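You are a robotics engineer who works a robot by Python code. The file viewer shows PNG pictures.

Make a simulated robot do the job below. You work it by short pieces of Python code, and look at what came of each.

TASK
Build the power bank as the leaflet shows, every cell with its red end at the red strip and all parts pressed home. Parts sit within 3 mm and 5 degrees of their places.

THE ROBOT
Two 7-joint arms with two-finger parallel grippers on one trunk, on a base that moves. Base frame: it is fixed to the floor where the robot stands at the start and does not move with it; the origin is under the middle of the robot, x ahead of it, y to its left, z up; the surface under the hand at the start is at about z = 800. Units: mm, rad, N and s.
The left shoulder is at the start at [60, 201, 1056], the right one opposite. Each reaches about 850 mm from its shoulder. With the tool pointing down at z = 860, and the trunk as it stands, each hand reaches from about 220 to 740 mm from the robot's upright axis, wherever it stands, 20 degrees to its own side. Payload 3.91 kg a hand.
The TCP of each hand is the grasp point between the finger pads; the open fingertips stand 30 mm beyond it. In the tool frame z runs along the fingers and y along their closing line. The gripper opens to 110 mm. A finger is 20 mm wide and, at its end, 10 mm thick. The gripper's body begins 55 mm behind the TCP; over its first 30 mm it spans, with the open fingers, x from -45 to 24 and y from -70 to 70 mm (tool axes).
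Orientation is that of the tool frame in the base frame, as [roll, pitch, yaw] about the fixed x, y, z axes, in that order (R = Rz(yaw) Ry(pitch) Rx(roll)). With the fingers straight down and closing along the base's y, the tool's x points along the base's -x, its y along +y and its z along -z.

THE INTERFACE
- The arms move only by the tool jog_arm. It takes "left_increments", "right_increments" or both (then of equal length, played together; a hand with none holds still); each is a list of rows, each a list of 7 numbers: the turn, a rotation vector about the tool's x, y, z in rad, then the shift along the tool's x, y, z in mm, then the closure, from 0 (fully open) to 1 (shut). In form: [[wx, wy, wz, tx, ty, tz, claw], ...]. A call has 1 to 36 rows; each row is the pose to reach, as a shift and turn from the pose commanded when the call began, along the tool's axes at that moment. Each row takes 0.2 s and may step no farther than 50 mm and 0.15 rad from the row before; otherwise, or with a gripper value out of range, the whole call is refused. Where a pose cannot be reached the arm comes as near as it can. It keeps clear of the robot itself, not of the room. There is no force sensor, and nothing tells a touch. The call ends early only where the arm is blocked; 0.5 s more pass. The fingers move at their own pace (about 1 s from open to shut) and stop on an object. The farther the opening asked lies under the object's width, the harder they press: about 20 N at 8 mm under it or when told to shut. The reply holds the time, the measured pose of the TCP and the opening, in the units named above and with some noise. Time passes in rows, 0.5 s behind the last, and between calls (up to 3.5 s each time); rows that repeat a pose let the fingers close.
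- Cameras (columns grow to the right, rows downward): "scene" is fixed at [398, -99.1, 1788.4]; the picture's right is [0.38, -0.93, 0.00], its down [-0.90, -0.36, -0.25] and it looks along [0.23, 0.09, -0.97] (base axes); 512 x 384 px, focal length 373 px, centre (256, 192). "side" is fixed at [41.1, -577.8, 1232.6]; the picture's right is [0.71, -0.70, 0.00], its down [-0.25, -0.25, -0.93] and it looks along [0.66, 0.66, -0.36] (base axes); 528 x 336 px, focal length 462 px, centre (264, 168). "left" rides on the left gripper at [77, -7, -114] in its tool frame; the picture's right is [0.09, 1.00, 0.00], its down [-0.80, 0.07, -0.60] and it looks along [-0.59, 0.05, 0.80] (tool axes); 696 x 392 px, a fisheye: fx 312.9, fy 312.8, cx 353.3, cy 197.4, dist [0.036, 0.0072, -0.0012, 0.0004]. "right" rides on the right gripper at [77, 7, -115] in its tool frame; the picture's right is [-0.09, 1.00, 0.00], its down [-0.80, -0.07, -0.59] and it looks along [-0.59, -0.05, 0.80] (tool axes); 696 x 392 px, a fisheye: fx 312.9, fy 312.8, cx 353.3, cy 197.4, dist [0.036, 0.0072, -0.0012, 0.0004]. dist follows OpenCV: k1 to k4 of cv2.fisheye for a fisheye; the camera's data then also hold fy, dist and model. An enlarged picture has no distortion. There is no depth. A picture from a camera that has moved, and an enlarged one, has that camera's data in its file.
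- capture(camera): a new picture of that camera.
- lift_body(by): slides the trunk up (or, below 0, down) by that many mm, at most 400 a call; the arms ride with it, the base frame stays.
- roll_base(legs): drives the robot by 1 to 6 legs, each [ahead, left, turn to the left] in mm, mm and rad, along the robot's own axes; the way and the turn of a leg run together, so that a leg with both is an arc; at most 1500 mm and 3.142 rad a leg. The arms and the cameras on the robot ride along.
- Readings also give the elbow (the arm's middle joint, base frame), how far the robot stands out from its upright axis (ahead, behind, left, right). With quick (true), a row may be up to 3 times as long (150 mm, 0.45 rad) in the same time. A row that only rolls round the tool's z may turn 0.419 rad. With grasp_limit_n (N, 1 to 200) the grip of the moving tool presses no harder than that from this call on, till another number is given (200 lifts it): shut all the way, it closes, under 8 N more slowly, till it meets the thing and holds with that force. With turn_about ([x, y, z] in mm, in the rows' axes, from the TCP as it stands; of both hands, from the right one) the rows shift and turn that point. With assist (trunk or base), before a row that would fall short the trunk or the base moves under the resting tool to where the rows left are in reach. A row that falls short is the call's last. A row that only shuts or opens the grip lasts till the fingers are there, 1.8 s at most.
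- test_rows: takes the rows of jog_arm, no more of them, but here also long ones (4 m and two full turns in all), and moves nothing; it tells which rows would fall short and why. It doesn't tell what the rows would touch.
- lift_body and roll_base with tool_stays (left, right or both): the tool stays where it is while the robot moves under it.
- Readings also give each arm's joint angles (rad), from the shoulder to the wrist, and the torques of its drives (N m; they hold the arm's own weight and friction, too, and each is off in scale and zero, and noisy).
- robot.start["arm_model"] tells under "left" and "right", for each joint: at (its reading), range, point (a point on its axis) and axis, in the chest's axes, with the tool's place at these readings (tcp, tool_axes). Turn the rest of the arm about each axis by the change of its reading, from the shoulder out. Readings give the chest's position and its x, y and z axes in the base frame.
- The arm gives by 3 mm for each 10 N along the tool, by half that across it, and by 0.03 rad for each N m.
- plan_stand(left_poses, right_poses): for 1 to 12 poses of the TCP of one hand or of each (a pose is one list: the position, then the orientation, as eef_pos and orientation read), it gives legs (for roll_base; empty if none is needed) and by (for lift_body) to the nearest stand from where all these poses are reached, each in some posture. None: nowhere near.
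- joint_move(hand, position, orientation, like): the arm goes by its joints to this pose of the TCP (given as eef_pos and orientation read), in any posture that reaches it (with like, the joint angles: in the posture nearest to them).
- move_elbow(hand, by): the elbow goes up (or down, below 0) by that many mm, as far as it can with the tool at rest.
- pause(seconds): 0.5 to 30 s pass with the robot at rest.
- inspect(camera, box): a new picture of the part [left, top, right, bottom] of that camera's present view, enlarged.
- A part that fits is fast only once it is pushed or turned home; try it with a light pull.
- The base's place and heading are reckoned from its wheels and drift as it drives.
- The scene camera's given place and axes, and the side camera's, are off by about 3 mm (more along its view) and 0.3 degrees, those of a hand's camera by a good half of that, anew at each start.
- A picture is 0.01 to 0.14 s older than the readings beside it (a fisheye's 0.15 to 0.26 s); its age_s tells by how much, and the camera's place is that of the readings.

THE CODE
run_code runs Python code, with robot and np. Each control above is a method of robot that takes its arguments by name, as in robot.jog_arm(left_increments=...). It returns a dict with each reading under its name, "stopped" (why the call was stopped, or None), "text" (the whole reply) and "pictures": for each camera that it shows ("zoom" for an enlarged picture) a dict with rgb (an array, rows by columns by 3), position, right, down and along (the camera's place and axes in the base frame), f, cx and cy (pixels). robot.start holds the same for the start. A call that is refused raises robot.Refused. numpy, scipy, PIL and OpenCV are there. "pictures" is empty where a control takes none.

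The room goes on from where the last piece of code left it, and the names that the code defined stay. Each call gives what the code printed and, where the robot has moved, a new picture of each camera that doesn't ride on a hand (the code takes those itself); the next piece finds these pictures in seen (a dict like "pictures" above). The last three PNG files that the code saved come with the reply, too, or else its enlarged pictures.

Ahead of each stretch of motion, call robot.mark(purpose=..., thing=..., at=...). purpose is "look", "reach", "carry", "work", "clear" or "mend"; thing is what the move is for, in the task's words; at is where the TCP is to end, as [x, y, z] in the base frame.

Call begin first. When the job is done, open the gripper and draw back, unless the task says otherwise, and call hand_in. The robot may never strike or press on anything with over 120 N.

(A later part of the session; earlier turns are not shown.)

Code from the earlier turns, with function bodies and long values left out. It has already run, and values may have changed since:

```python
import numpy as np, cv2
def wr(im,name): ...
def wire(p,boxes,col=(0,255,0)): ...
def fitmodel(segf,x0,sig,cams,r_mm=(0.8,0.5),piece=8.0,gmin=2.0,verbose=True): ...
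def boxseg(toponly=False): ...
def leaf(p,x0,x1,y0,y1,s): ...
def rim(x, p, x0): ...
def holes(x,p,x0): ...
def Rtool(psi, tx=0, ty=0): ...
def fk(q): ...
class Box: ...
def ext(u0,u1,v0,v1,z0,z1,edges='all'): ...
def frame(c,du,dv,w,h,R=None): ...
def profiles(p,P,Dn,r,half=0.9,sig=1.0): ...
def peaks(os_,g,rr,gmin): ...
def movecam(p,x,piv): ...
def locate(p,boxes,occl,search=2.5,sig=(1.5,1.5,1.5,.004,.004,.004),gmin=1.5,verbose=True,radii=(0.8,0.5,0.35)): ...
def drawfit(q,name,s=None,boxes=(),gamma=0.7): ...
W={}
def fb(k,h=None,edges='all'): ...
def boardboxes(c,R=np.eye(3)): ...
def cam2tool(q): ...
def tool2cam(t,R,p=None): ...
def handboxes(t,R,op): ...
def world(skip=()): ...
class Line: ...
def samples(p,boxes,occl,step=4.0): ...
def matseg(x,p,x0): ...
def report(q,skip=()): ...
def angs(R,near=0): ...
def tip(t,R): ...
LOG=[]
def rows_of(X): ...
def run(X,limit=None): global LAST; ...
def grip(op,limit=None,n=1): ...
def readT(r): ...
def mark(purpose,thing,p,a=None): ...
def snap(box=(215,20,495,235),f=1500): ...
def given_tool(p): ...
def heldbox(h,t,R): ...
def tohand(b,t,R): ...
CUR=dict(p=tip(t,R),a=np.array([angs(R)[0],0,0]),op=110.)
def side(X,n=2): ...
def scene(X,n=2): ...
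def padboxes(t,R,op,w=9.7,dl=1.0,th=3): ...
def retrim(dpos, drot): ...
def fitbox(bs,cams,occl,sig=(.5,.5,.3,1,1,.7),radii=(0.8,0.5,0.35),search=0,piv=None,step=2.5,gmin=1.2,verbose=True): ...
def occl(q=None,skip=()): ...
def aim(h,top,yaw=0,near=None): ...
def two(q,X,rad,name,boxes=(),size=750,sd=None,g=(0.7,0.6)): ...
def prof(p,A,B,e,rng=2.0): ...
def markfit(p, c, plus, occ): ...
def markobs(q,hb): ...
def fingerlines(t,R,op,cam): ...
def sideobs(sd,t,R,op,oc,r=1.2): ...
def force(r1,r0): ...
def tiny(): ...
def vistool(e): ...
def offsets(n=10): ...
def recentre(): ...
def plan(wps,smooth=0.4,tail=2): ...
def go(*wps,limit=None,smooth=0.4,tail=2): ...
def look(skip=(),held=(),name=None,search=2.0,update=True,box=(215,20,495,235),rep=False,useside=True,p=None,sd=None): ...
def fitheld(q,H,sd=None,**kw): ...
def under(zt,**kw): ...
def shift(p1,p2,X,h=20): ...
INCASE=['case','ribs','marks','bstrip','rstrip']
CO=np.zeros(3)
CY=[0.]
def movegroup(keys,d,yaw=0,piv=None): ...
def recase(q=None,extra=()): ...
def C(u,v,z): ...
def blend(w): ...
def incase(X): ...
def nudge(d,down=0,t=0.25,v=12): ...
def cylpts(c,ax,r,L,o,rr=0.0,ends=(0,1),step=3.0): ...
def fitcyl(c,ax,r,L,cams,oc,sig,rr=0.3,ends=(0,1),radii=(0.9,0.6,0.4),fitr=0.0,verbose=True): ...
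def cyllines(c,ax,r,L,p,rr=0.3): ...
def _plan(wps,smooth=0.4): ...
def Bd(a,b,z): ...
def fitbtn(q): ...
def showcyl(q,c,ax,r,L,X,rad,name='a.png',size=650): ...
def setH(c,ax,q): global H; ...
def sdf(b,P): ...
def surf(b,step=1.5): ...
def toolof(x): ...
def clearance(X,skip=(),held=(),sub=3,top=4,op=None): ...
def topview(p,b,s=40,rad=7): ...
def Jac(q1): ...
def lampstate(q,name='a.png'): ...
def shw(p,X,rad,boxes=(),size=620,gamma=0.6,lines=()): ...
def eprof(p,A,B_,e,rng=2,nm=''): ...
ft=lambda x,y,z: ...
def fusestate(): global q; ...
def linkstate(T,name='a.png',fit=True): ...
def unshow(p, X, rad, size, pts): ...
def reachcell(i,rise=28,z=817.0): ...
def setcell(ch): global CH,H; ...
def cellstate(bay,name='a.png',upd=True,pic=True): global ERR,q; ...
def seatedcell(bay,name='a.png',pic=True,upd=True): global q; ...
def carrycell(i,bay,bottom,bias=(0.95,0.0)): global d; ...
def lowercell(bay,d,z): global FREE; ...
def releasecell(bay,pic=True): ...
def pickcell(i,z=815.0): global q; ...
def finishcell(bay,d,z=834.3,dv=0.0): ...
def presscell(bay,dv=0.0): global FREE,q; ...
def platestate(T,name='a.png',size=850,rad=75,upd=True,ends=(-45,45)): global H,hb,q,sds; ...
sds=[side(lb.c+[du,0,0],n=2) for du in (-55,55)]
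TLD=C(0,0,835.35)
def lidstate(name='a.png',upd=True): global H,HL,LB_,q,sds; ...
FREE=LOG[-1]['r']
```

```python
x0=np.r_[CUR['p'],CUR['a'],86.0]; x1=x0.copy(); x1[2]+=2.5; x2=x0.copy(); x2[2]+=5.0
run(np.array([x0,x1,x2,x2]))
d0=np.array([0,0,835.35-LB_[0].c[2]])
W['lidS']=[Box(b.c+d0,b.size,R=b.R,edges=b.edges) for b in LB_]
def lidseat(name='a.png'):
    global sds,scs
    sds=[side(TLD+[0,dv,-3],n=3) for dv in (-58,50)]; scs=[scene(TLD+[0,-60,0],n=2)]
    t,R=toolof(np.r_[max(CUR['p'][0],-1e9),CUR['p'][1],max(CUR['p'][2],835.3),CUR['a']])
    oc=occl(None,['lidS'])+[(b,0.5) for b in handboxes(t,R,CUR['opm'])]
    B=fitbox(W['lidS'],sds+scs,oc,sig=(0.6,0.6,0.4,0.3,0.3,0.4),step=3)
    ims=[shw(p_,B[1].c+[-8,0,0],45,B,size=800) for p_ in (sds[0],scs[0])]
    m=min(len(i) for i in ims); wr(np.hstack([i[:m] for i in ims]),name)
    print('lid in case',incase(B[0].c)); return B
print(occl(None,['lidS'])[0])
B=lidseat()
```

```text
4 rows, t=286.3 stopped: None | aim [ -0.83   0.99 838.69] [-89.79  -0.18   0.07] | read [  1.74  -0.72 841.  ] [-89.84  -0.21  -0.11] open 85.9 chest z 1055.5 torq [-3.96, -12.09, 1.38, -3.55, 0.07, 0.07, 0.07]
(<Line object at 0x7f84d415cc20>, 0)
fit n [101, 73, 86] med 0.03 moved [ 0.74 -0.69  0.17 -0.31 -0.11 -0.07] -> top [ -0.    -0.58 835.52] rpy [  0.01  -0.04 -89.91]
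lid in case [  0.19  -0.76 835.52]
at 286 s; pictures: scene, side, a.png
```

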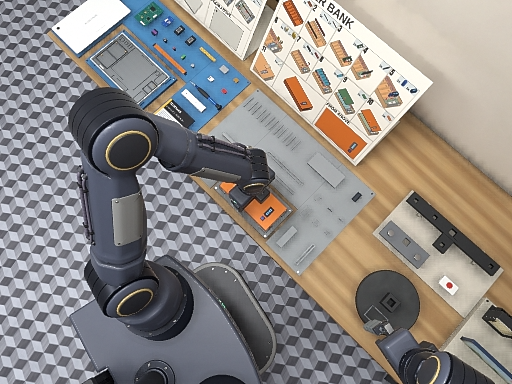

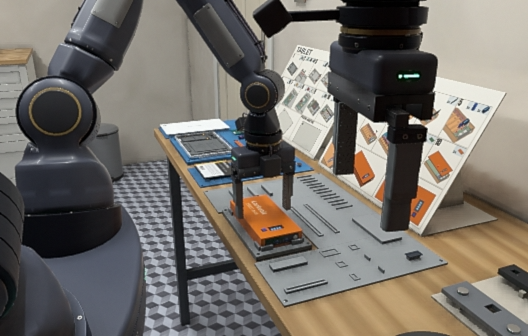

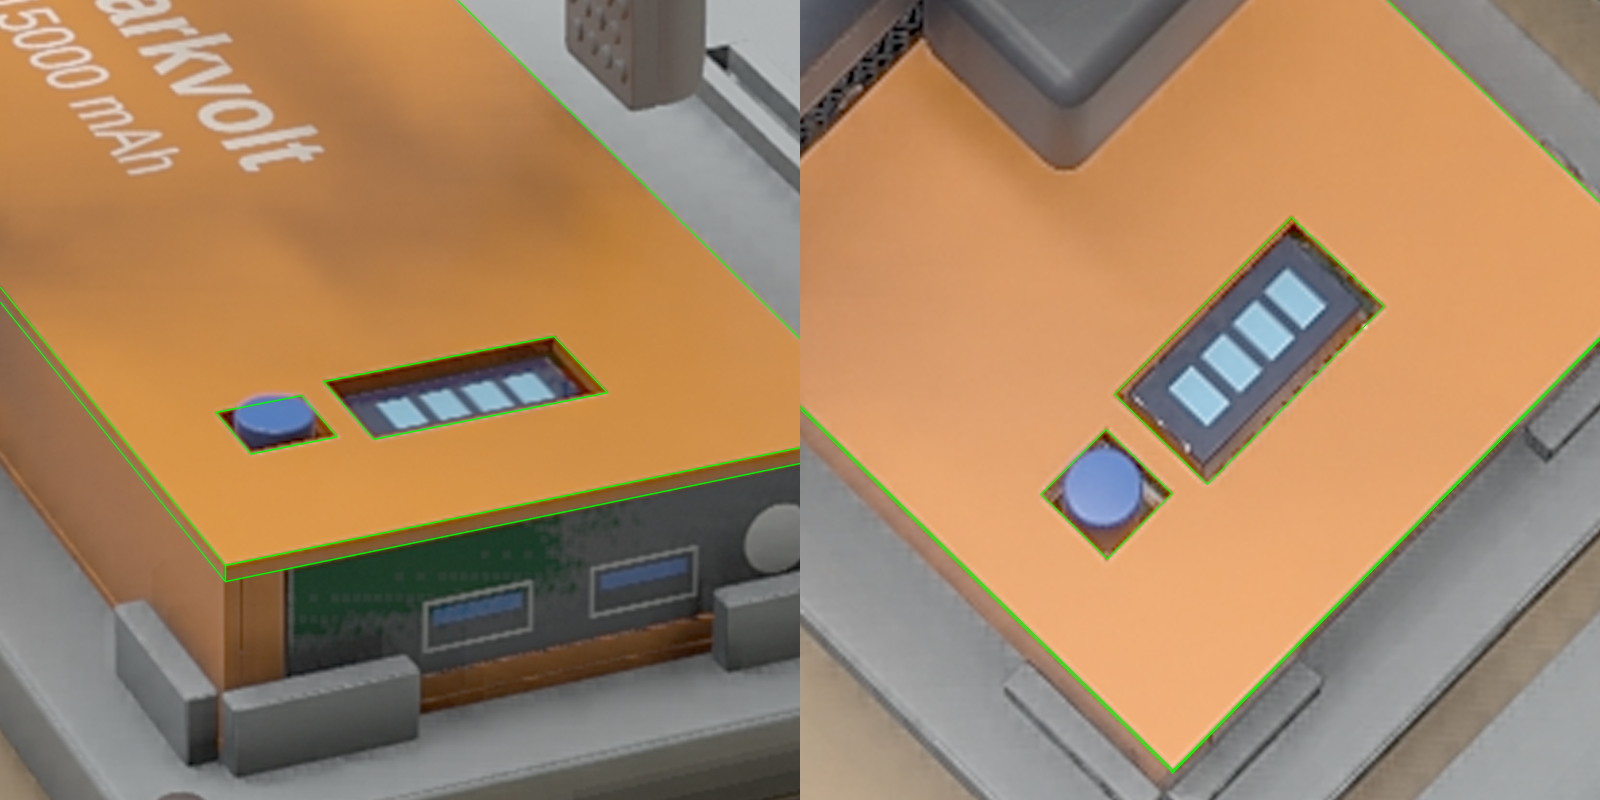

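```python
W['lidS']=B
if 'lidS' not in INCASE: INCASE.append('lidS')
print([ (b.c.round(2),b.size) for b in B], [ (b.c.round(2),b.size) for b in W['win']], W['stands'] and [(b.c.round(1),b.size) for b in W['stands']])
from PIL import Image
p=robot.capture(camera='side')['pictures']['side']; Image.fromarray(p['rgb']).resize((1056,672)).save('s.png')
p=robot.capture(camera='scene')['pictures']['scene']; Image.fromarray(p['rgb']).resize((1024,768)).save('t.png')
p=robot.capture(camera='left')['pictures']['left']; Image.fromarray(p['rgb']).resize((1392,784)).save('l.png')
print(TLD, CO, CY)
```

```text
[(array([ -0.  ,  -0.58, 835.52]), array([170.35,  80.15,   2.  ])), (array([  0.09, -58.69, 835.57]), array([14.6, 28.6,  0. ])), (array([-22.94, -58.73, 835.57]), array([10.4, 10.4,  0. ]))] [(array([ 200.5, -195.5,  812.2]), array([28., 14.,  2.]))] [(array([129. ,   0. , 806.3]), array([  3. , 135.4,   3.6])), (array([121.8,   0. , 806.3]), array([  3. , 135.4,   3.6])), (array([125.4,  66.2, 806.3]), array([10.2,  3. ,  3.6])), (array([125.4, -66.2, 806.3]), array([10.2,  3. ,  3.6])), (array([ 93.9,   0. , 806.3]), array([  3. , 135.4,   3.6])), (array([ 86.8,   0. , 806.3]), array([  3. , 135.4,   3.6])), (array([ 90.4,  66.2, 806.3]), array([10.2,  3. ,  3.6])), (array([ 90.4, -66.2, 806.3]), array([10.2,  3. ,  3.6])), (array([  24.7, -200.4,  807.3]), array([ 3. , 10.2,  4.6])), (array([ -44.7, -200.4,  807.3]), array([ 3. , 10.2,  4.6])), (array([ -10. , -196.8,  807.3]), array([72.4,  3. ,  4.6])), (array([ -10. , -204. ,  807.3]), array([72.4,  3. ,  4.6]))]
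[ -0.2    0.19 835.35] [-0.2   0.19  0.  ] [0.0008544473572509106]
at 286 s; pictures: s.png, t.png, l.png
```

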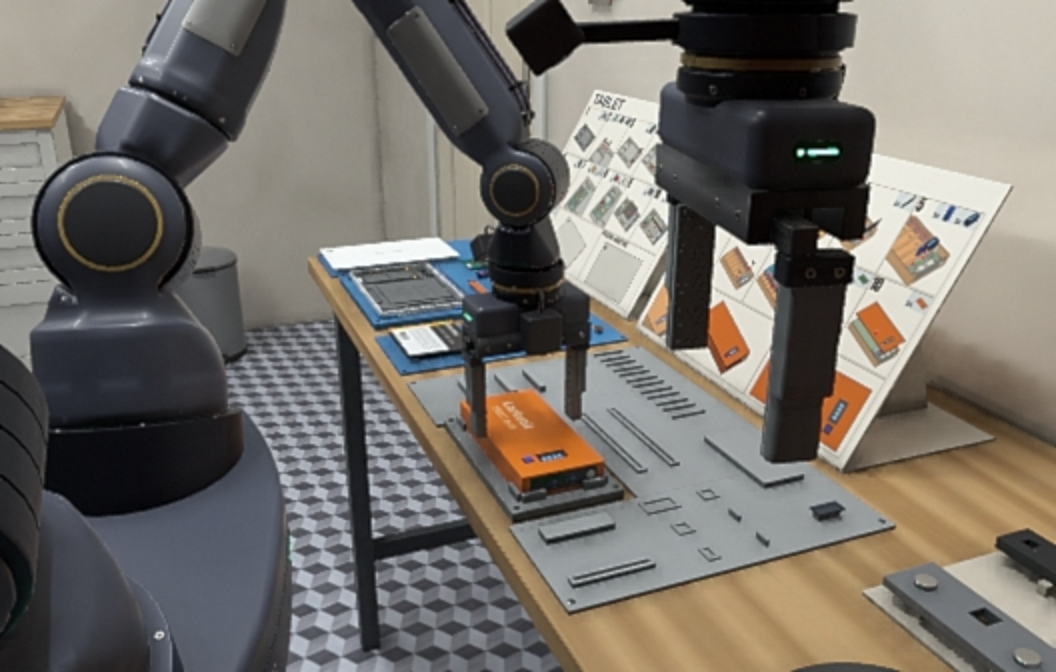

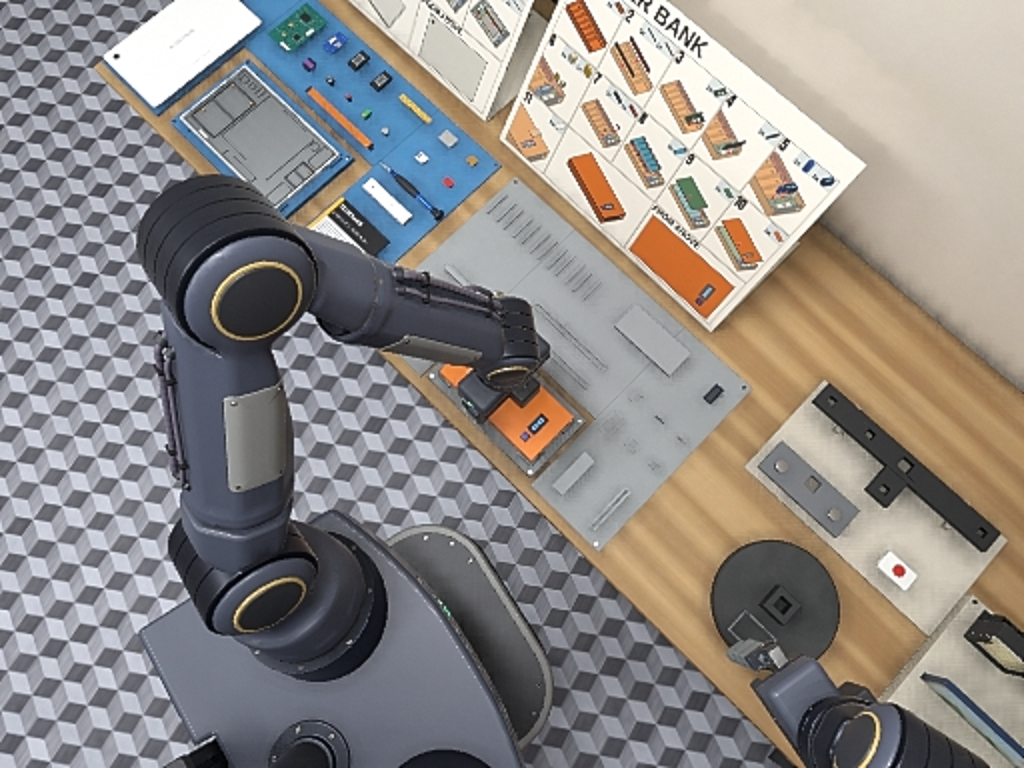

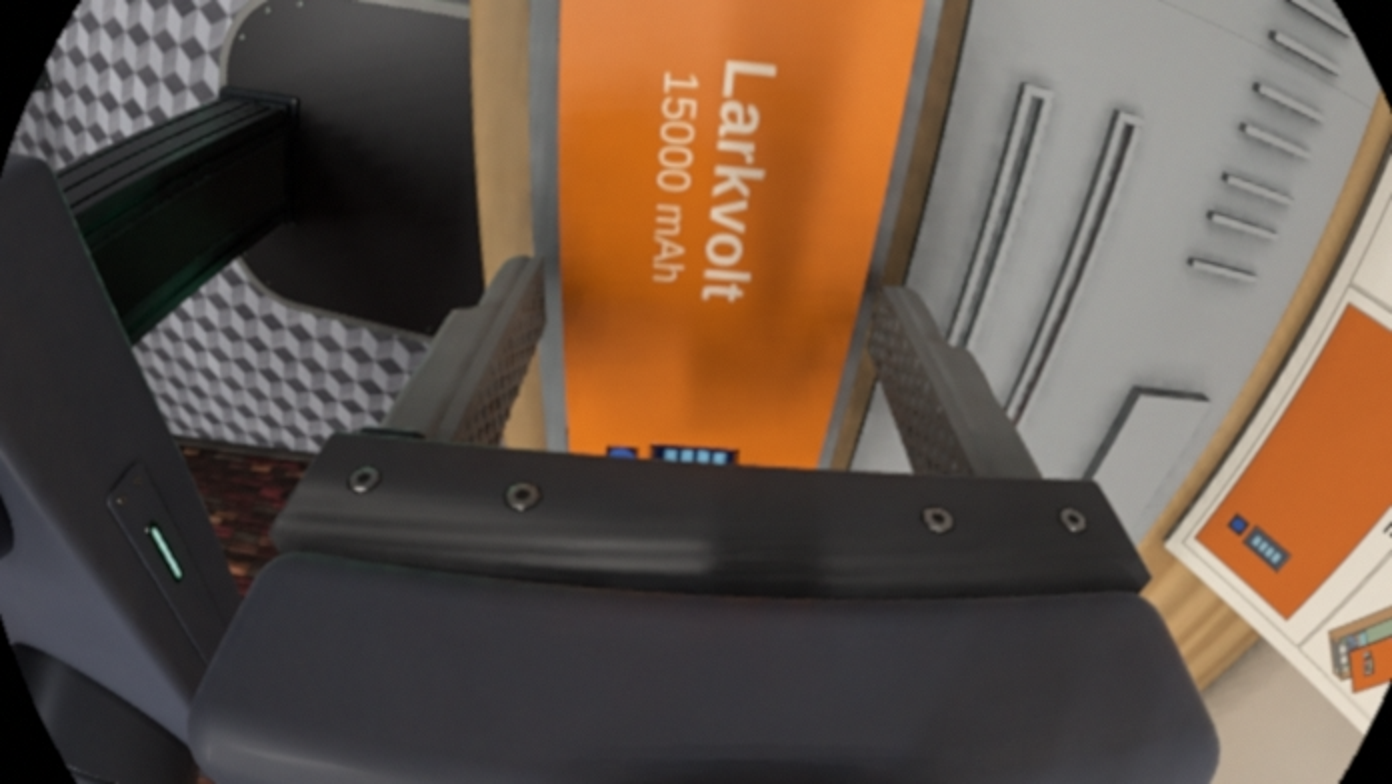

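```python
p=robot.inspect(camera='scene',box=[340,90,400,150])['pictures']['zoom']; Image.fromarray(p['rgb']).save('s.png')
p=robot.inspect(camera='scene',box=[240,35,320,115])['pictures']['zoom']; Image.fromarray(p['rgb']).save('t.png')
p=robot.inspect(camera='side',box=[222,188,318,264])['pictures']['zoom']; Image.fromarray(p['rgb']).save('l.png')
```

```text
at 286 s; pictures: s.png, t.png, l.png
```

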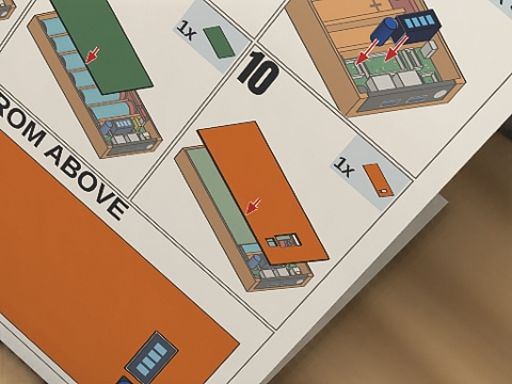

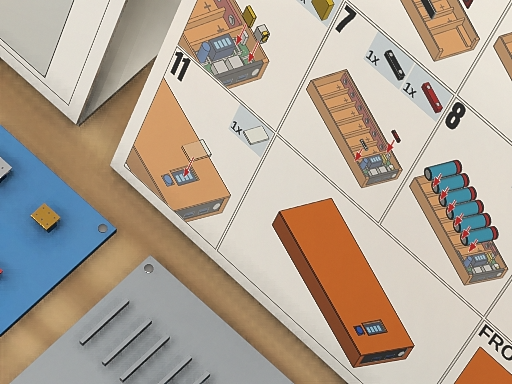

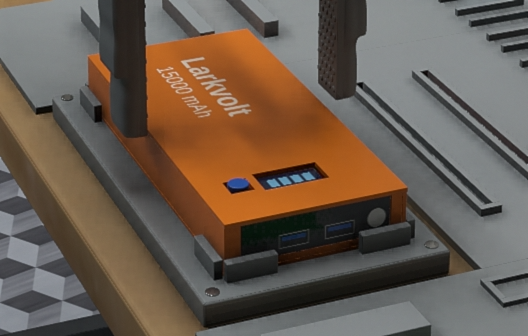

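```python
r0=robot.pause(seconds=0.5) if False else None
mark('work','lid',np.array([-0.8,1.0,835.3]),CUR['a'])
CUR['op']=3
X=plan([dict(p=np.array([-0.8,1.0,837.6]),t=1.2),dict(p=np.array([-0.8,1.0,824.8]),v=14)],0.3,2)
X[:,6]=3
print(X.round(2))
```

```text
[[ -0.83   0.99 838.63 -89.79  -0.18   0.07   3.  ]
 [ -0.83   0.99 838.48 -89.79  -0.18   0.07   3.  ]
 [ -0.82   0.99 838.31 -89.79  -0.18   0.07   3.  ]
 [ -0.82   0.99 838.14 -89.79  -0.18   0.07   3.  ]
 [ -0.81   1.   837.98 -89.79  -0.18   0.07   3.  ]
 [ -0.81   1.   837.81 -89.79  -0.18   0.07   3.  ]
 [ -0.8    1.   837.45 -89.79  -0.18   0.07   3.  ]
 [ -0.8    1.   835.74 -89.79  -0.18   0.07   3.  ]
 [ -0.8    1.   833.17 -89.79  -0.18   0.07   3.  ]
 [ -0.8    1.   830.59 -89.79  -0.18   0.07   3.  ]
 [ -0.8    1.   828.02 -89.79  -0.18   0.07   3.  ]
 [ -0.8    1.   825.67 -89.79  -0.18   0.07   3.  ]
 [ -0.8    1.   824.8  -89.79  -0.18   0.07   3.  ]
 [ -0.8    1.   824.8  -89.79  -0.18   0.07   3.  ]
 [ -0.8    1.   824.8  -89.79  -0.18   0.07   3.  ]]
at 286 s; pictures: none, as the robot has not moved
```

```python
RF=LOG[-1]['r']
run(X,limit=200)
r=LOG[-1]['r']
print('force vs FREE',force(r,FREE),'vs before',force(r,RF))
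print(r['text'][:400])
B=lidseat()
print([(b.c.round(2)) for b in B])
```

```text
15 rows, t=290.5 stopped: None | aim [ -0.8   1.  824.8] [-89.79  -0.18   0.07] | read [  2.06   0.31 836.4 ] [-89.96  -0.26   0.17] open 2.5 chest z 1055.5 torq [-1.85, -3.22, 0.34, -0.19, 0.26, -0.84, -0.01]
force vs FREE [-2.3   4.29 29.24] vs before [-2.51  3.28 28.77]
Traceback (most recent call last):
  File "code200", line 5, in <module>
    print(r['text'][:400])
          ~^^^^^^^^
KeyError: 'text'
at 291 s; pictures: scene, side
```

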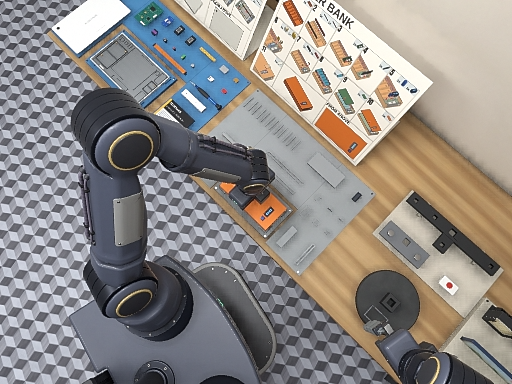

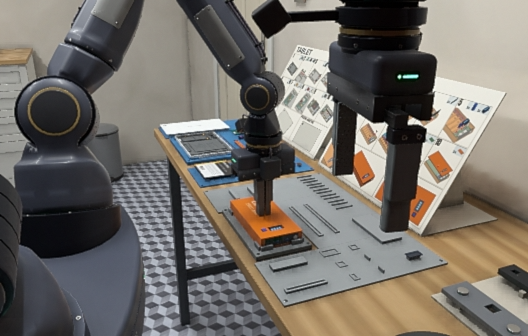

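```python
B=lidseat()
print([(b.c.round(2)) for b in B])
p=robot.inspect(camera='side',box=[222,188,318,264])['pictures']['zoom']; Image.fromarray(p['rgb']).resize((1056,672)).save('l.png')
```

```text
fit n [111, 79, 84] med 0.03 moved [ 0.14  0.33 -0.18  0.01  0.01  0.02] -> top [  0.14  -0.25 835.34] rpy [  0.    -0.02 -89.89]
lid in case [  0.33  -0.43 835.34]
[array([  0.14,  -0.25, 835.34]), array([  0.25, -58.36, 835.37]), array([-22.78, -58.41, 835.37])]
at 291 s; pictures: a.png, l.png
```

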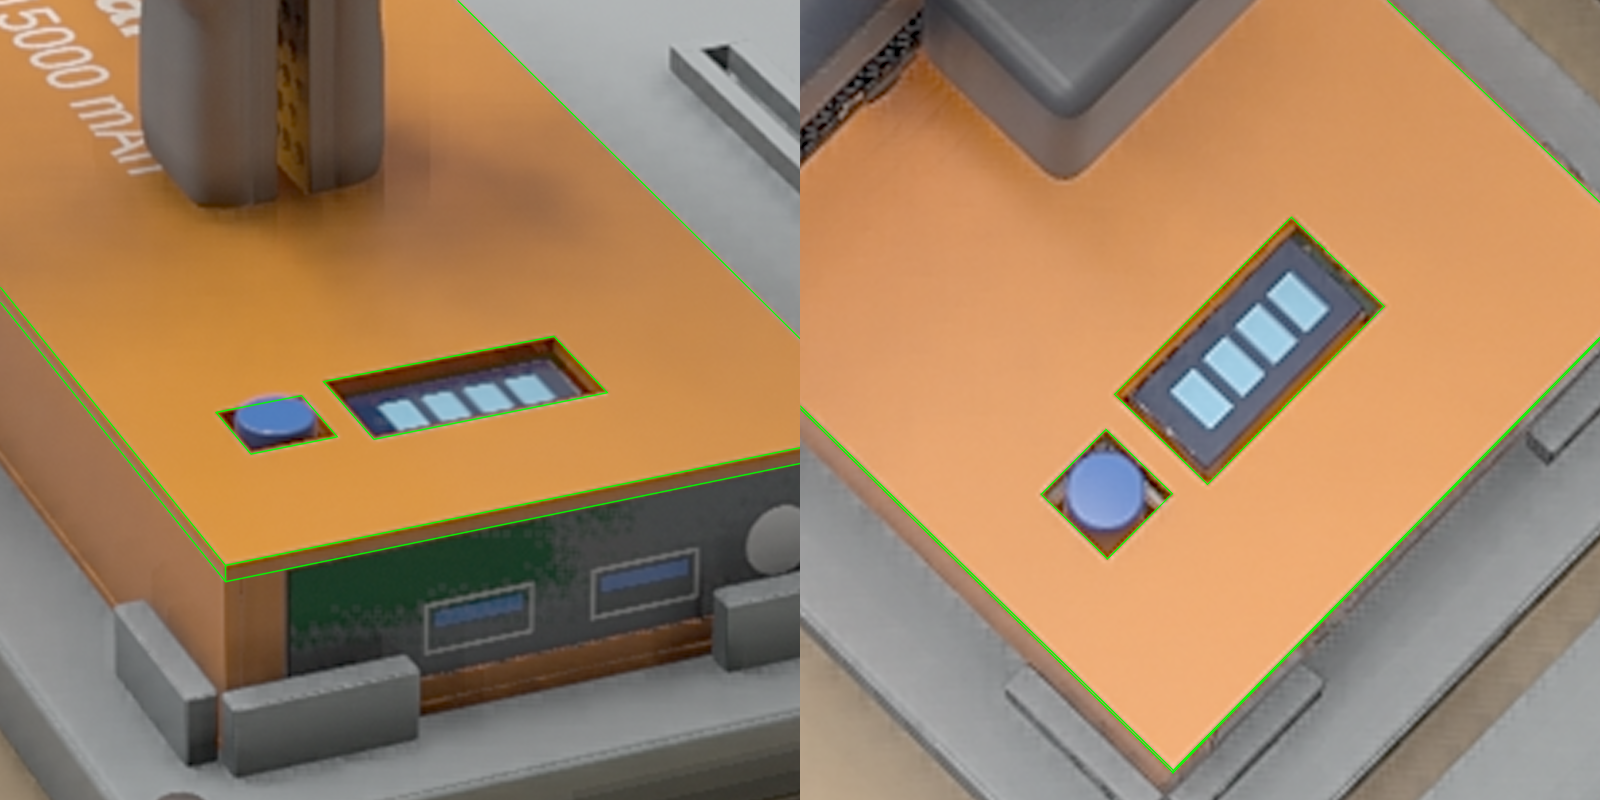

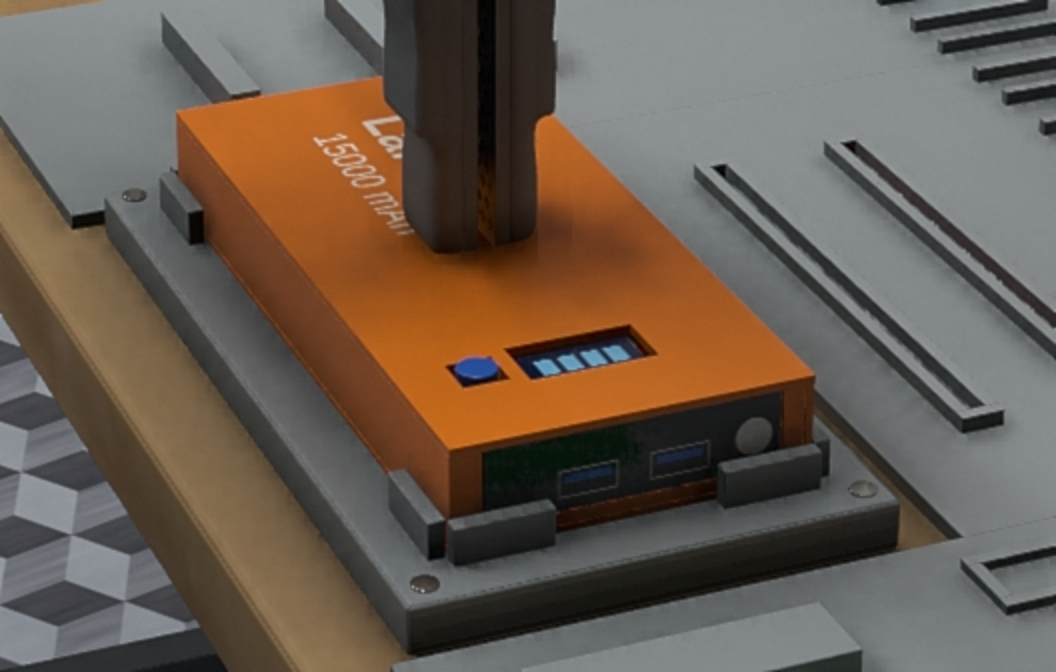

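```python
W['lidS']=B
sds=[side([0,-55,825],3),side([0,55,825],3),side([-40,-85,825],4)]
t,R=toolof(np.r_[CUR['p'][:2],835.3,CUR['a']])
oc=occl(None,['case'])+[(b,0.5) for b in handboxes(t,R,CUR['opm'])]
piv=CO+[0,0,833]
Bc=fitbox(W['case'][:7],sds,oc,sig=(.6,.6,.02,.02,.02,.3),piv=piv,radii=(0.6,0.45))
Rr=Bc[0].R@W['case'][0].R.T; print('case now',(Bc[0].c-Rr@(W['case'][0].c-piv)).round(2), np.degrees(np.arctan2(Rr[1,0],Rr[0,0])))
a=shw(side([-40,-85,828],6),np.array([-40,-85,828.]),14,[],size=700)
b=shw(side([40,-85,828],6),np.array([40,-85,828.]),14,[],size=700)
c=shw(side([-40,85,828],6),np.array([-40,85,828.]),14,[],size=700)
m=min(len(i) for i in (a,b,c)); wr(np.hstack([i[:m] for i in (a,b,c)]),'a.png')
```

```text
fit n [33, 35, 20] med 0.01 moved [ 0.   -0.    0.   -0.    0.    0.11] -> top [ 38.91   0.31 833.35] rpy [-0.    0.    0.11]
case now [ -0.19   0.19 833.  ] 0.1057350335394261
at 291 s; pictures: none, as the robot has not moved
```

View /tmp/a.png

```text
The path /tmp/a.png does not exist. Please provide a valid path.
```

```python
import os; print(os.getcwd())
wr(np.hstack([i[:m] for i in (a,b,c)]),'seam.png')
```

```text
/workdir/runs/start0
at 291 s; pictures: none, as the robot has not moved
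```

View /workdir/runs/start0/seam.png

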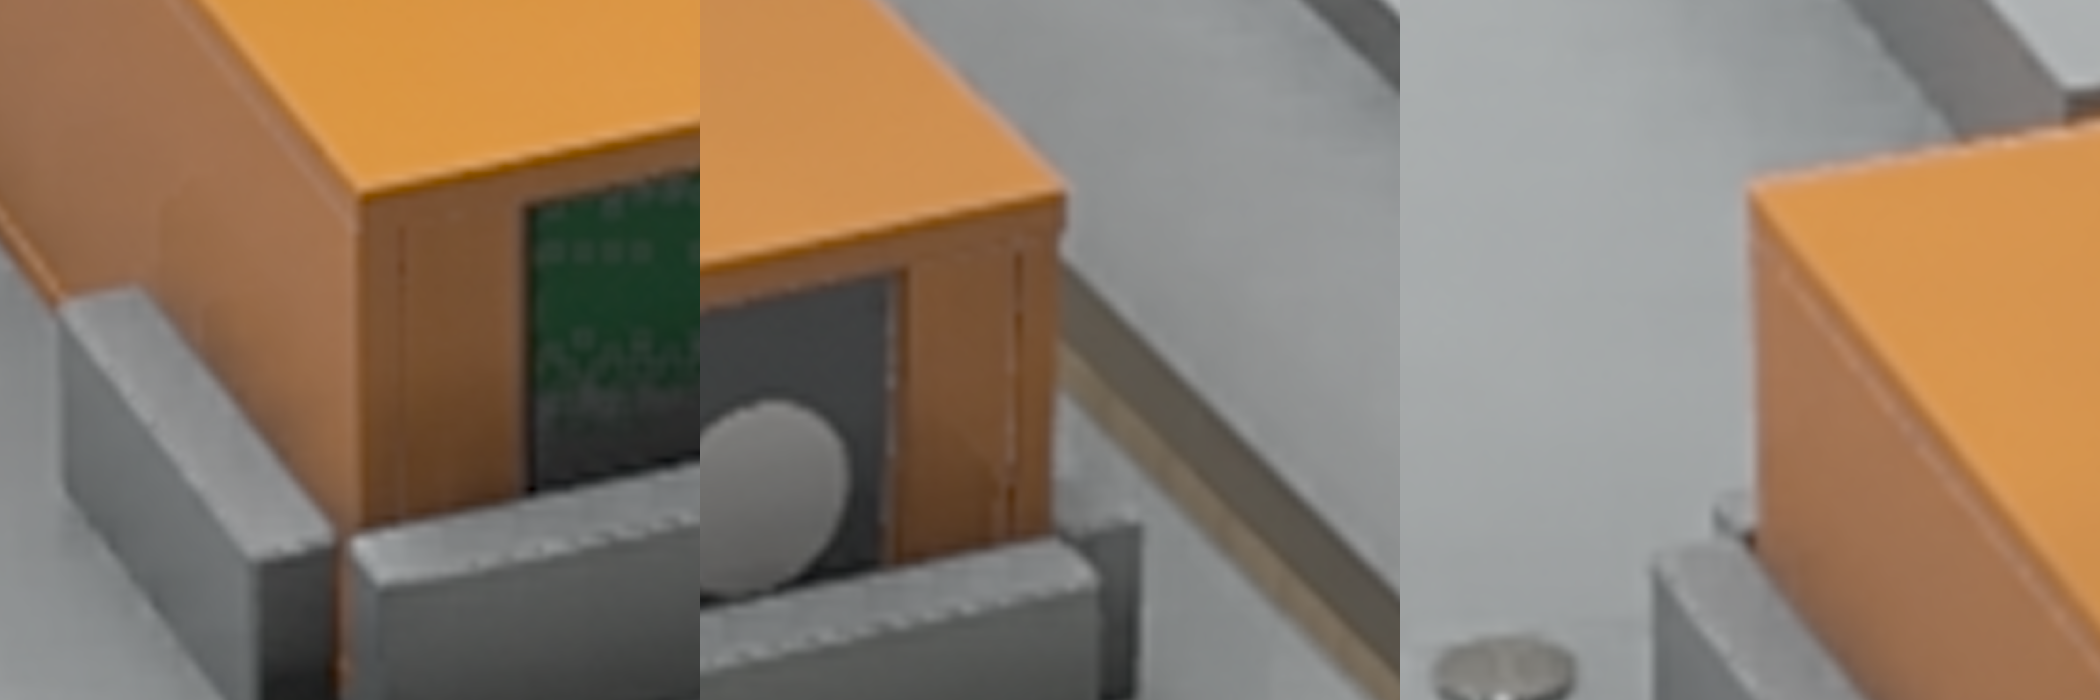

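```python
wc=W['win'][0].c
sw=side(wc,6); cw=scene(wc,5)
Bw=fitbox(W['win'],[sw,cw],[],sig=(0.6,0.6,0.4,0.2,0.2,1.0),step=1.0)
ims=[shw(sw,wc,22,[],size=700),shw(cw,wc,22,[],size=700)]
ims2=[shw(sw,wc,22,Bw,size=700),shw(cw,wc,22,Bw,size=700)]
m=min(len(i) for i in ims+ims2); wr(np.vstack([np.hstack([i[:m] for i in ims]),np.hstack([i[:m] for i in ims2])]),'a.png')
```

```text
fit n [110, 112] med 0.03 moved [-0.08 -0.16  0.12 -0.45 -0.03 -0.01] -> top [ 200.42 -195.66  812.32] rpy [-0.45 -0.03 -0.01]
at 291 s; pictures: a.png
```

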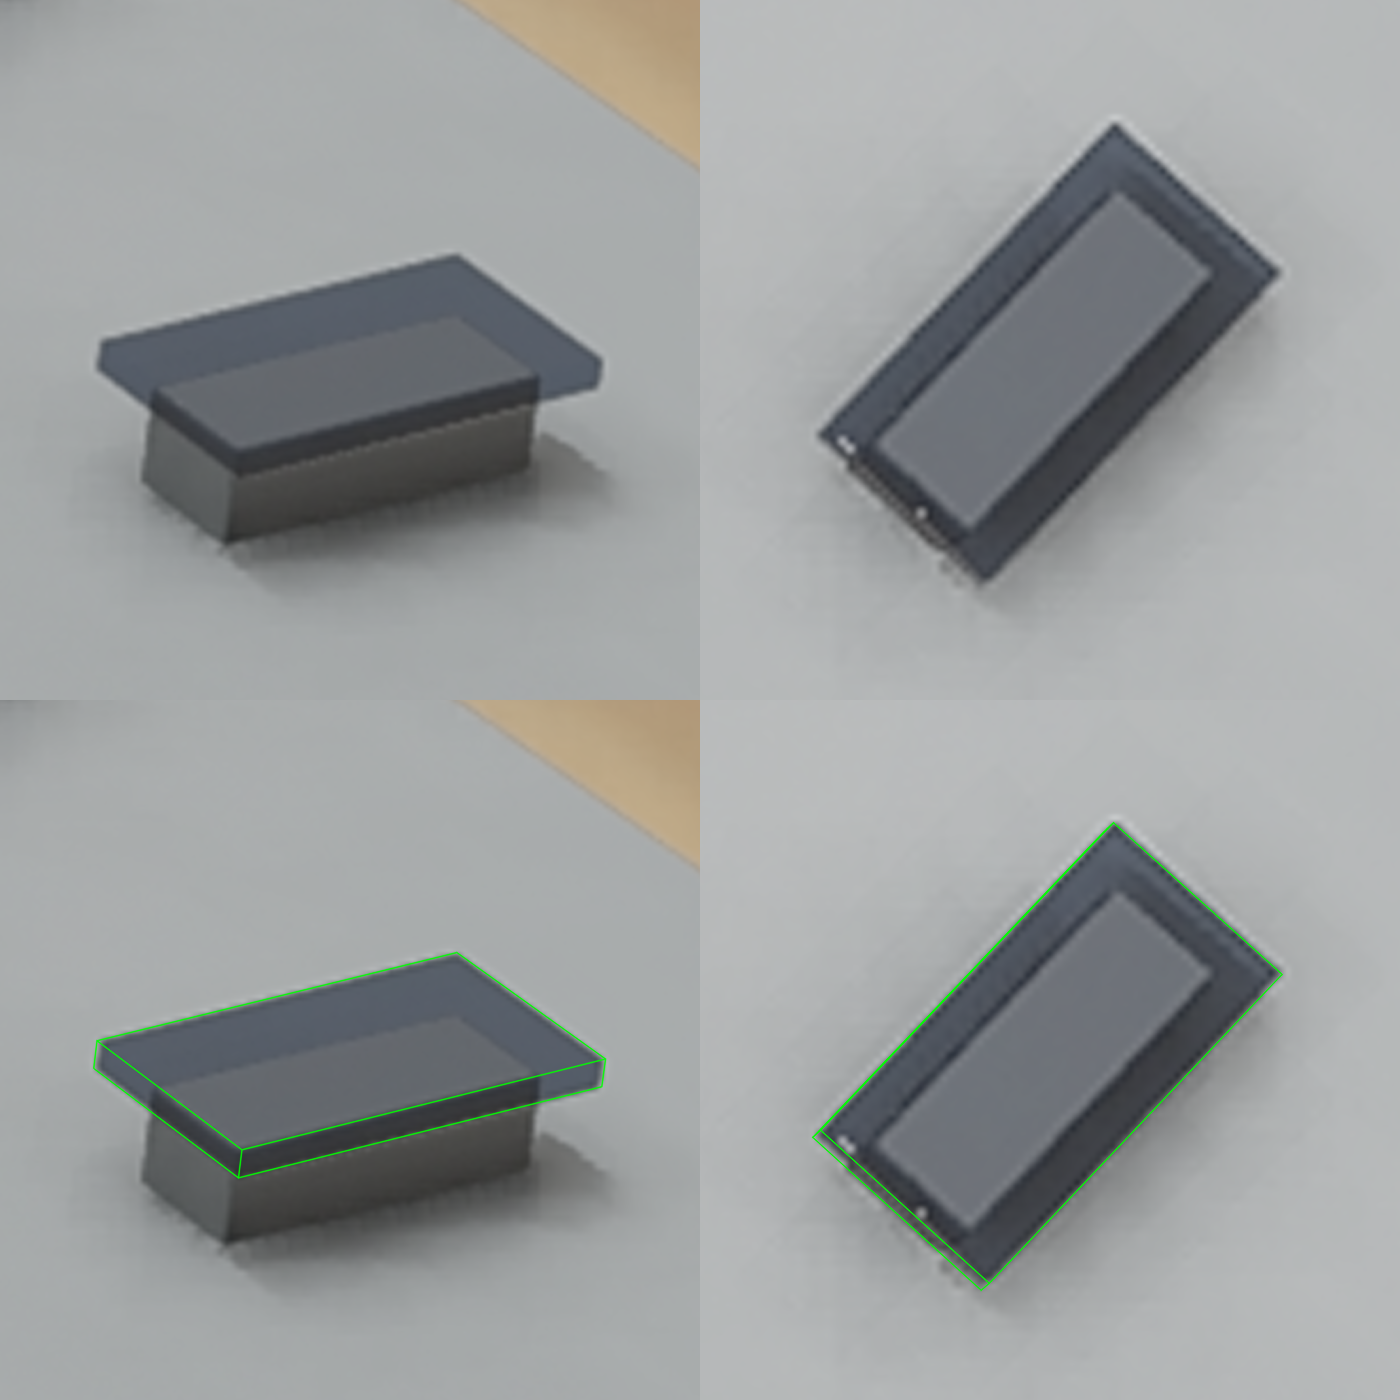

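```python
W['win']=[Box(np.array([200.42,-195.64,812.28]),[28,14,2],yaw=0)]
W['wstand']=[Box(np.array([200.42,-195.64,810.28]),[22,8,7.5],yaw=0)]
ims=[shw(sw,wc,22,W['win']+W['wstand'],size=700),shw(cw,wc,22,W['win']+W['wstand'],size=700)]
m=min(len(i) for i in ims); wr(np.hstack([i[:m] for i in ims]),'a.png')
X=plan([dict(p=np.array([-0.8,1.0,820.6]),v=14)],0.2,1); X[:,6]=3
run(X,limit=200)
print('force',force(LOG[-1]['r'],FREE))
B=lidseat('b.png')
```

```text
4 rows, t=291.4 stopped: None | aim [ -0.8   1.  820.6] [-89.79  -0.18   0.07] | read [  2.19   0.28 836.3 ] [-89.96  -0.26   0.23] open 2.5 chest z 1055.5 torq [-1.15, 1.69, 0.15, 0.84, 0.37, -1.38, -0.01]
force [-5.25  6.71 45.29]
fit n [111, 78, 84] med 0.03 moved [ 0.09  0.06 -0.05 -0.    0.   -0.03] -> top [  0.23  -0.19 835.29] rpy [  0.    -0.02 -89.93]
lid in case [  0.43  -0.38 835.29]
at 291 s; pictures: scene, side, a.png, b.png
```

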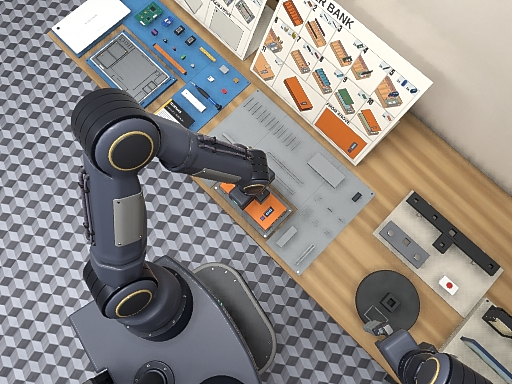

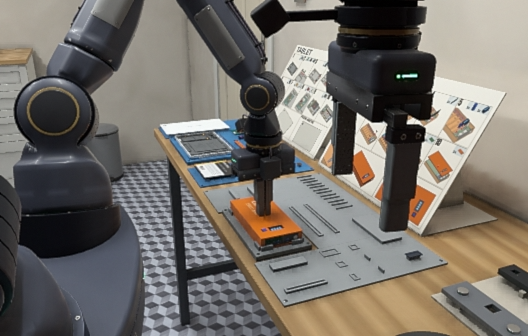

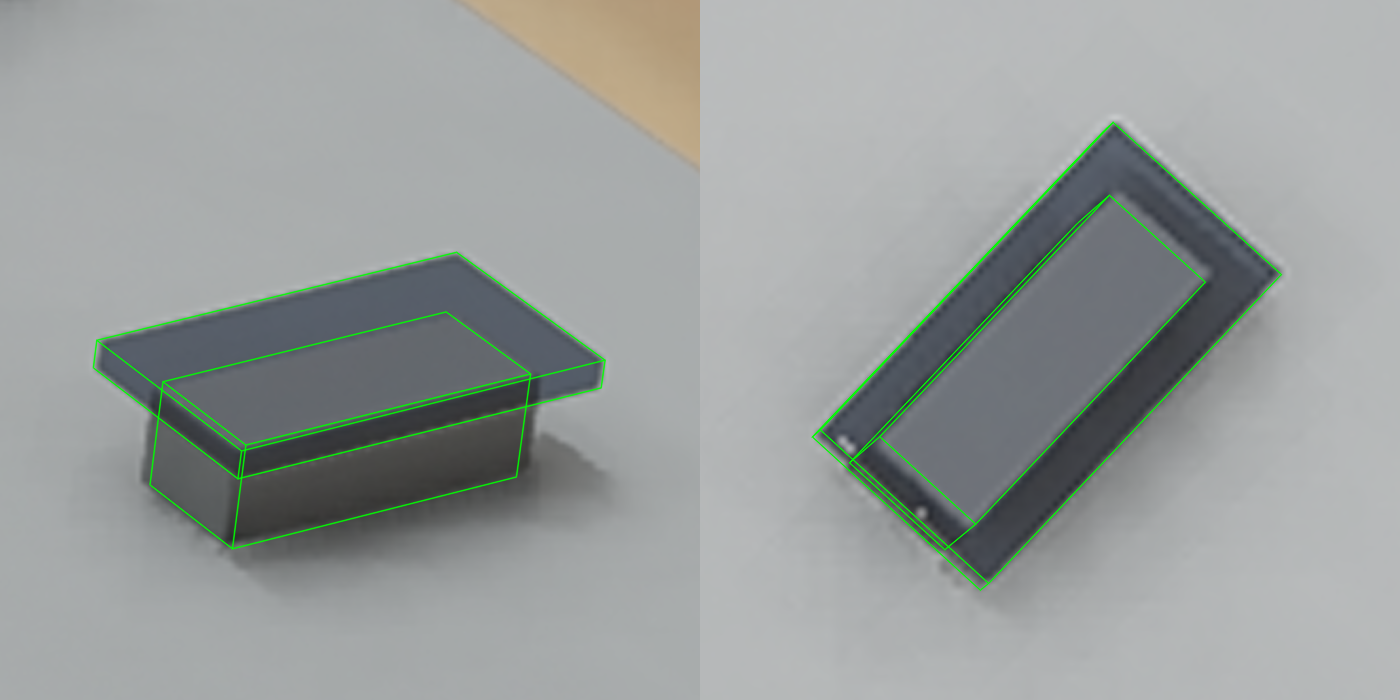

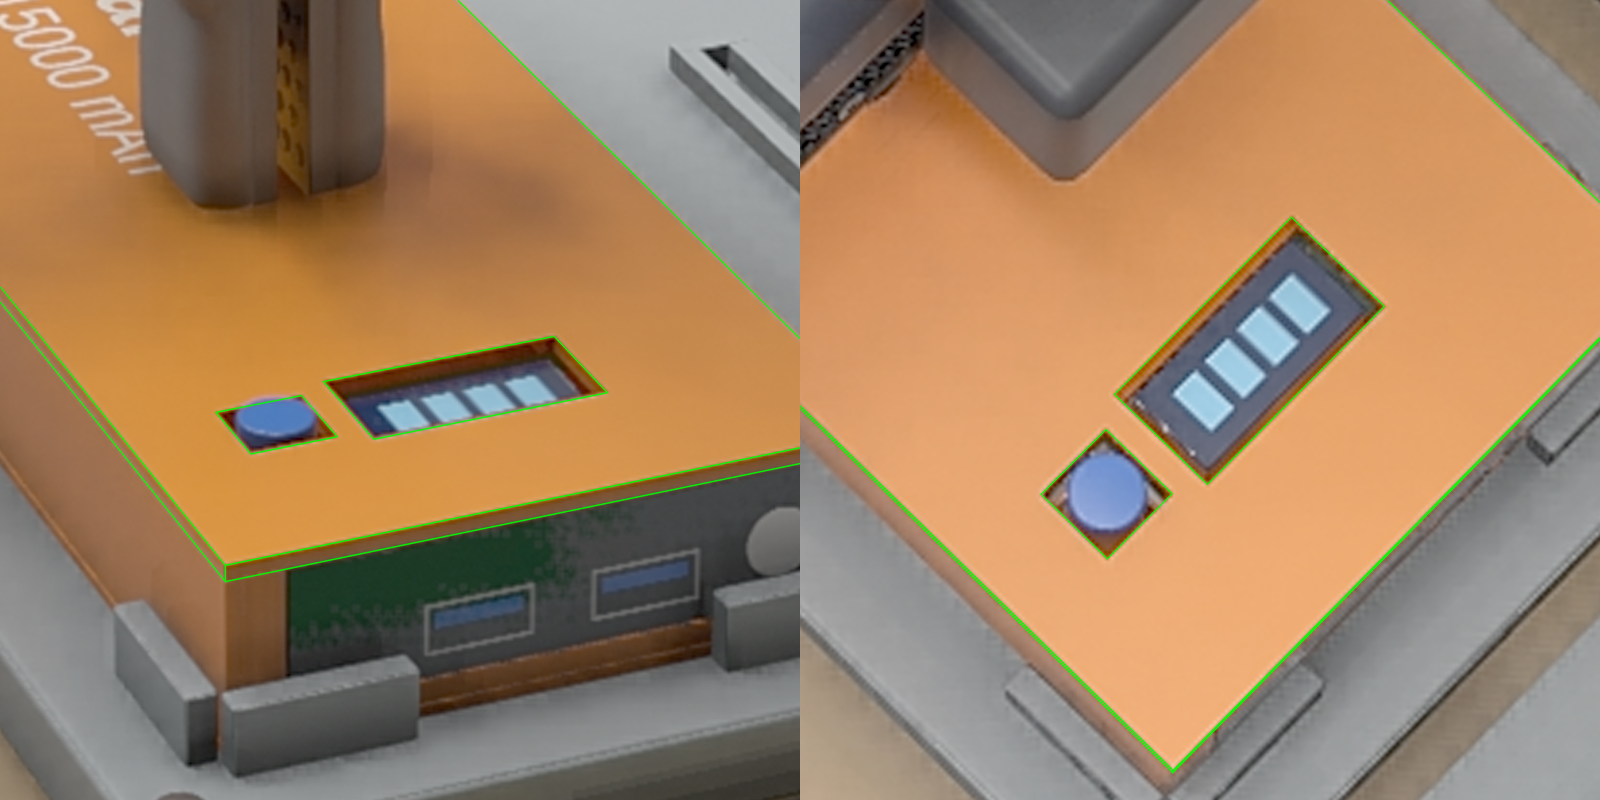

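```python
W['lidS']=B
W['wstand']=[Box(np.array([200.42,-195.64,810.28]),[23,8,7.2],yaw=0)]
a=shw(side([-40,-85,828],6),np.array([-40,-85,828.]),14,[],size=600)
b=shw(side([40,-85,828],6),np.array([40,-85,828.]),14,[],size=600)
c=shw(side([-40,85,828],6),np.array([-40,85,828.]),14,[],size=600)
m=min(len(i) for i in (a,b,c)); wr(np.hstack([i[:m] for i in (a,b,c)]),'seam2.png')
sds=[side([0,-55,825],3),side([0,55,825],3),side([-40,-85,825],4)]
oc=occl(None,['case'])+[(b_,0.5) for b_ in handboxes(t,R,CUR['opm'])]
Bc=fitbox(W['case'][:7],sds,oc,sig=(.6,.6,.02,.02,.02,.3),piv=piv,radii=(0.6,0.45))
Rr=Bc[0].R@W['case'][0].R.T; print('case now',(Bc[0].c-Rr@(W['case'][0].c-piv)).round(2), np.degrees(np.arctan2(Rr[1,0],Rr[0,0])))
sv=dict(p=CUR['p'].copy(),a=CUR['a'].copy(),op=CUR['op'])
X=plan([dict(dz=20,v=45),dict(p=np.array([40,-40,862.]),a=np.array([-70,0,0.]),op=12),dict(p=np.array([185,-180,850.]),a=np.array([-4,0,0.]),op=26),dict(p=np.array([200.4,-195.6,820.]),a=np.array([0,0,0.]),op=26,v=70)],0.4,2)
print(X.round(1)); clearance(X[3:])
print(robot.test_rows(left_increments=np.array(rows_of(X)).tolist())['text'])
print(offsets()[-8:].round(2) if hasattr(offsets(),'round') else offsets())
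```

```text
fit n [47, 35, 33] med 0.01 moved [ 0.05  0.18  0.   -0.   -0.    0.07] -> top [ 38.96   0.47 833.35] rpy [-0.   -0.    0.07]
case now [ -0.14   0.37 833.  ] 0.0698265001275007
[[  -0.8    1.   822.8  -89.8   -0.2    0.1    3. ]
 [  -0.8    1.   829.4  -89.8   -0.2    0.1    3. ]
 [   1.4   -1.2  838.1  -88.7   -0.2    0.1    3. ]
 [  11.1  -11.   846.6  -84.    -0.1    0.1   12. ]
 [  26.8  -26.8  855.   -76.4   -0.1    0.    12. ]
 [  43.3  -43.1  860.   -68.6   -0.     0.    12. ]
 [  60.3  -59.6  860.3  -60.8   -0.     0.    12. ]
 [  77.4  -76.1  858.9  -53.    -0.     0.    26. ]
 [  94.6  -92.7  857.5  -45.2   -0.     0.    26. ]
 [ 111.7 -109.2  856.1  -37.4   -0.     0.    26. ]
 [ 128.9 -125.8  854.6  -29.5   -0.     0.    26. ]
 [ 146.  -142.4  853.2  -21.7   -0.     0.    26. ]
 [ 163.2 -158.9  851.8  -13.9   -0.     0.    26. ]
 [ 178.7 -174.   849.1   -7.    -0.     0.    26. ]
 [ 188.9 -183.9  841.8   -3.1   -0.     0.    26. ]
 [ 194.8 -189.9  831.    -1.5   -0.     0.    26. ]
 [ 199.  -194.1  822.8   -0.4   -0.     0.    26. ]
 [ 200.4 -195.6  820.     0.     0.     0.    26. ]
 [ 200.4 -195.6  820.     0.     0.     0.    26. ]
 [ 200.4 -195.6  820.     0.     0.     0.    26. ]]
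clearance: [(('hand', 'win', 0), 9.8, 15), (('hand', 'lidS', 0), 11.3, 0), (('hand', 'wstand', 0), 13.2, 15), (('hand', 'padS', 0), 13.9, 0)]
every row is in reach
[[-3.2   0.26  1.31  0.2  -0.11 -0.12]
 [-3.41  0.21  1.22  0.21  0.16 -0.25]
 [-4.29  2.54 -0.39  0.23  0.36  0.16]
 [-3.29  2.03  0.55  0.16 -0.27 -0.2 ]
 [-2.27  0.76 -0.24  0.21 -0.02  0.08]
 [-3.14  1.37 -0.44  0.33  0.06  0.22]
 [-3.84  0.68 -0.04  0.33  0.04  0.21]
 [-3.94  1.02 -0.26  0.37  0.04  0.3 ]]
at 291 s; pictures: scene, side, seam2.png
```

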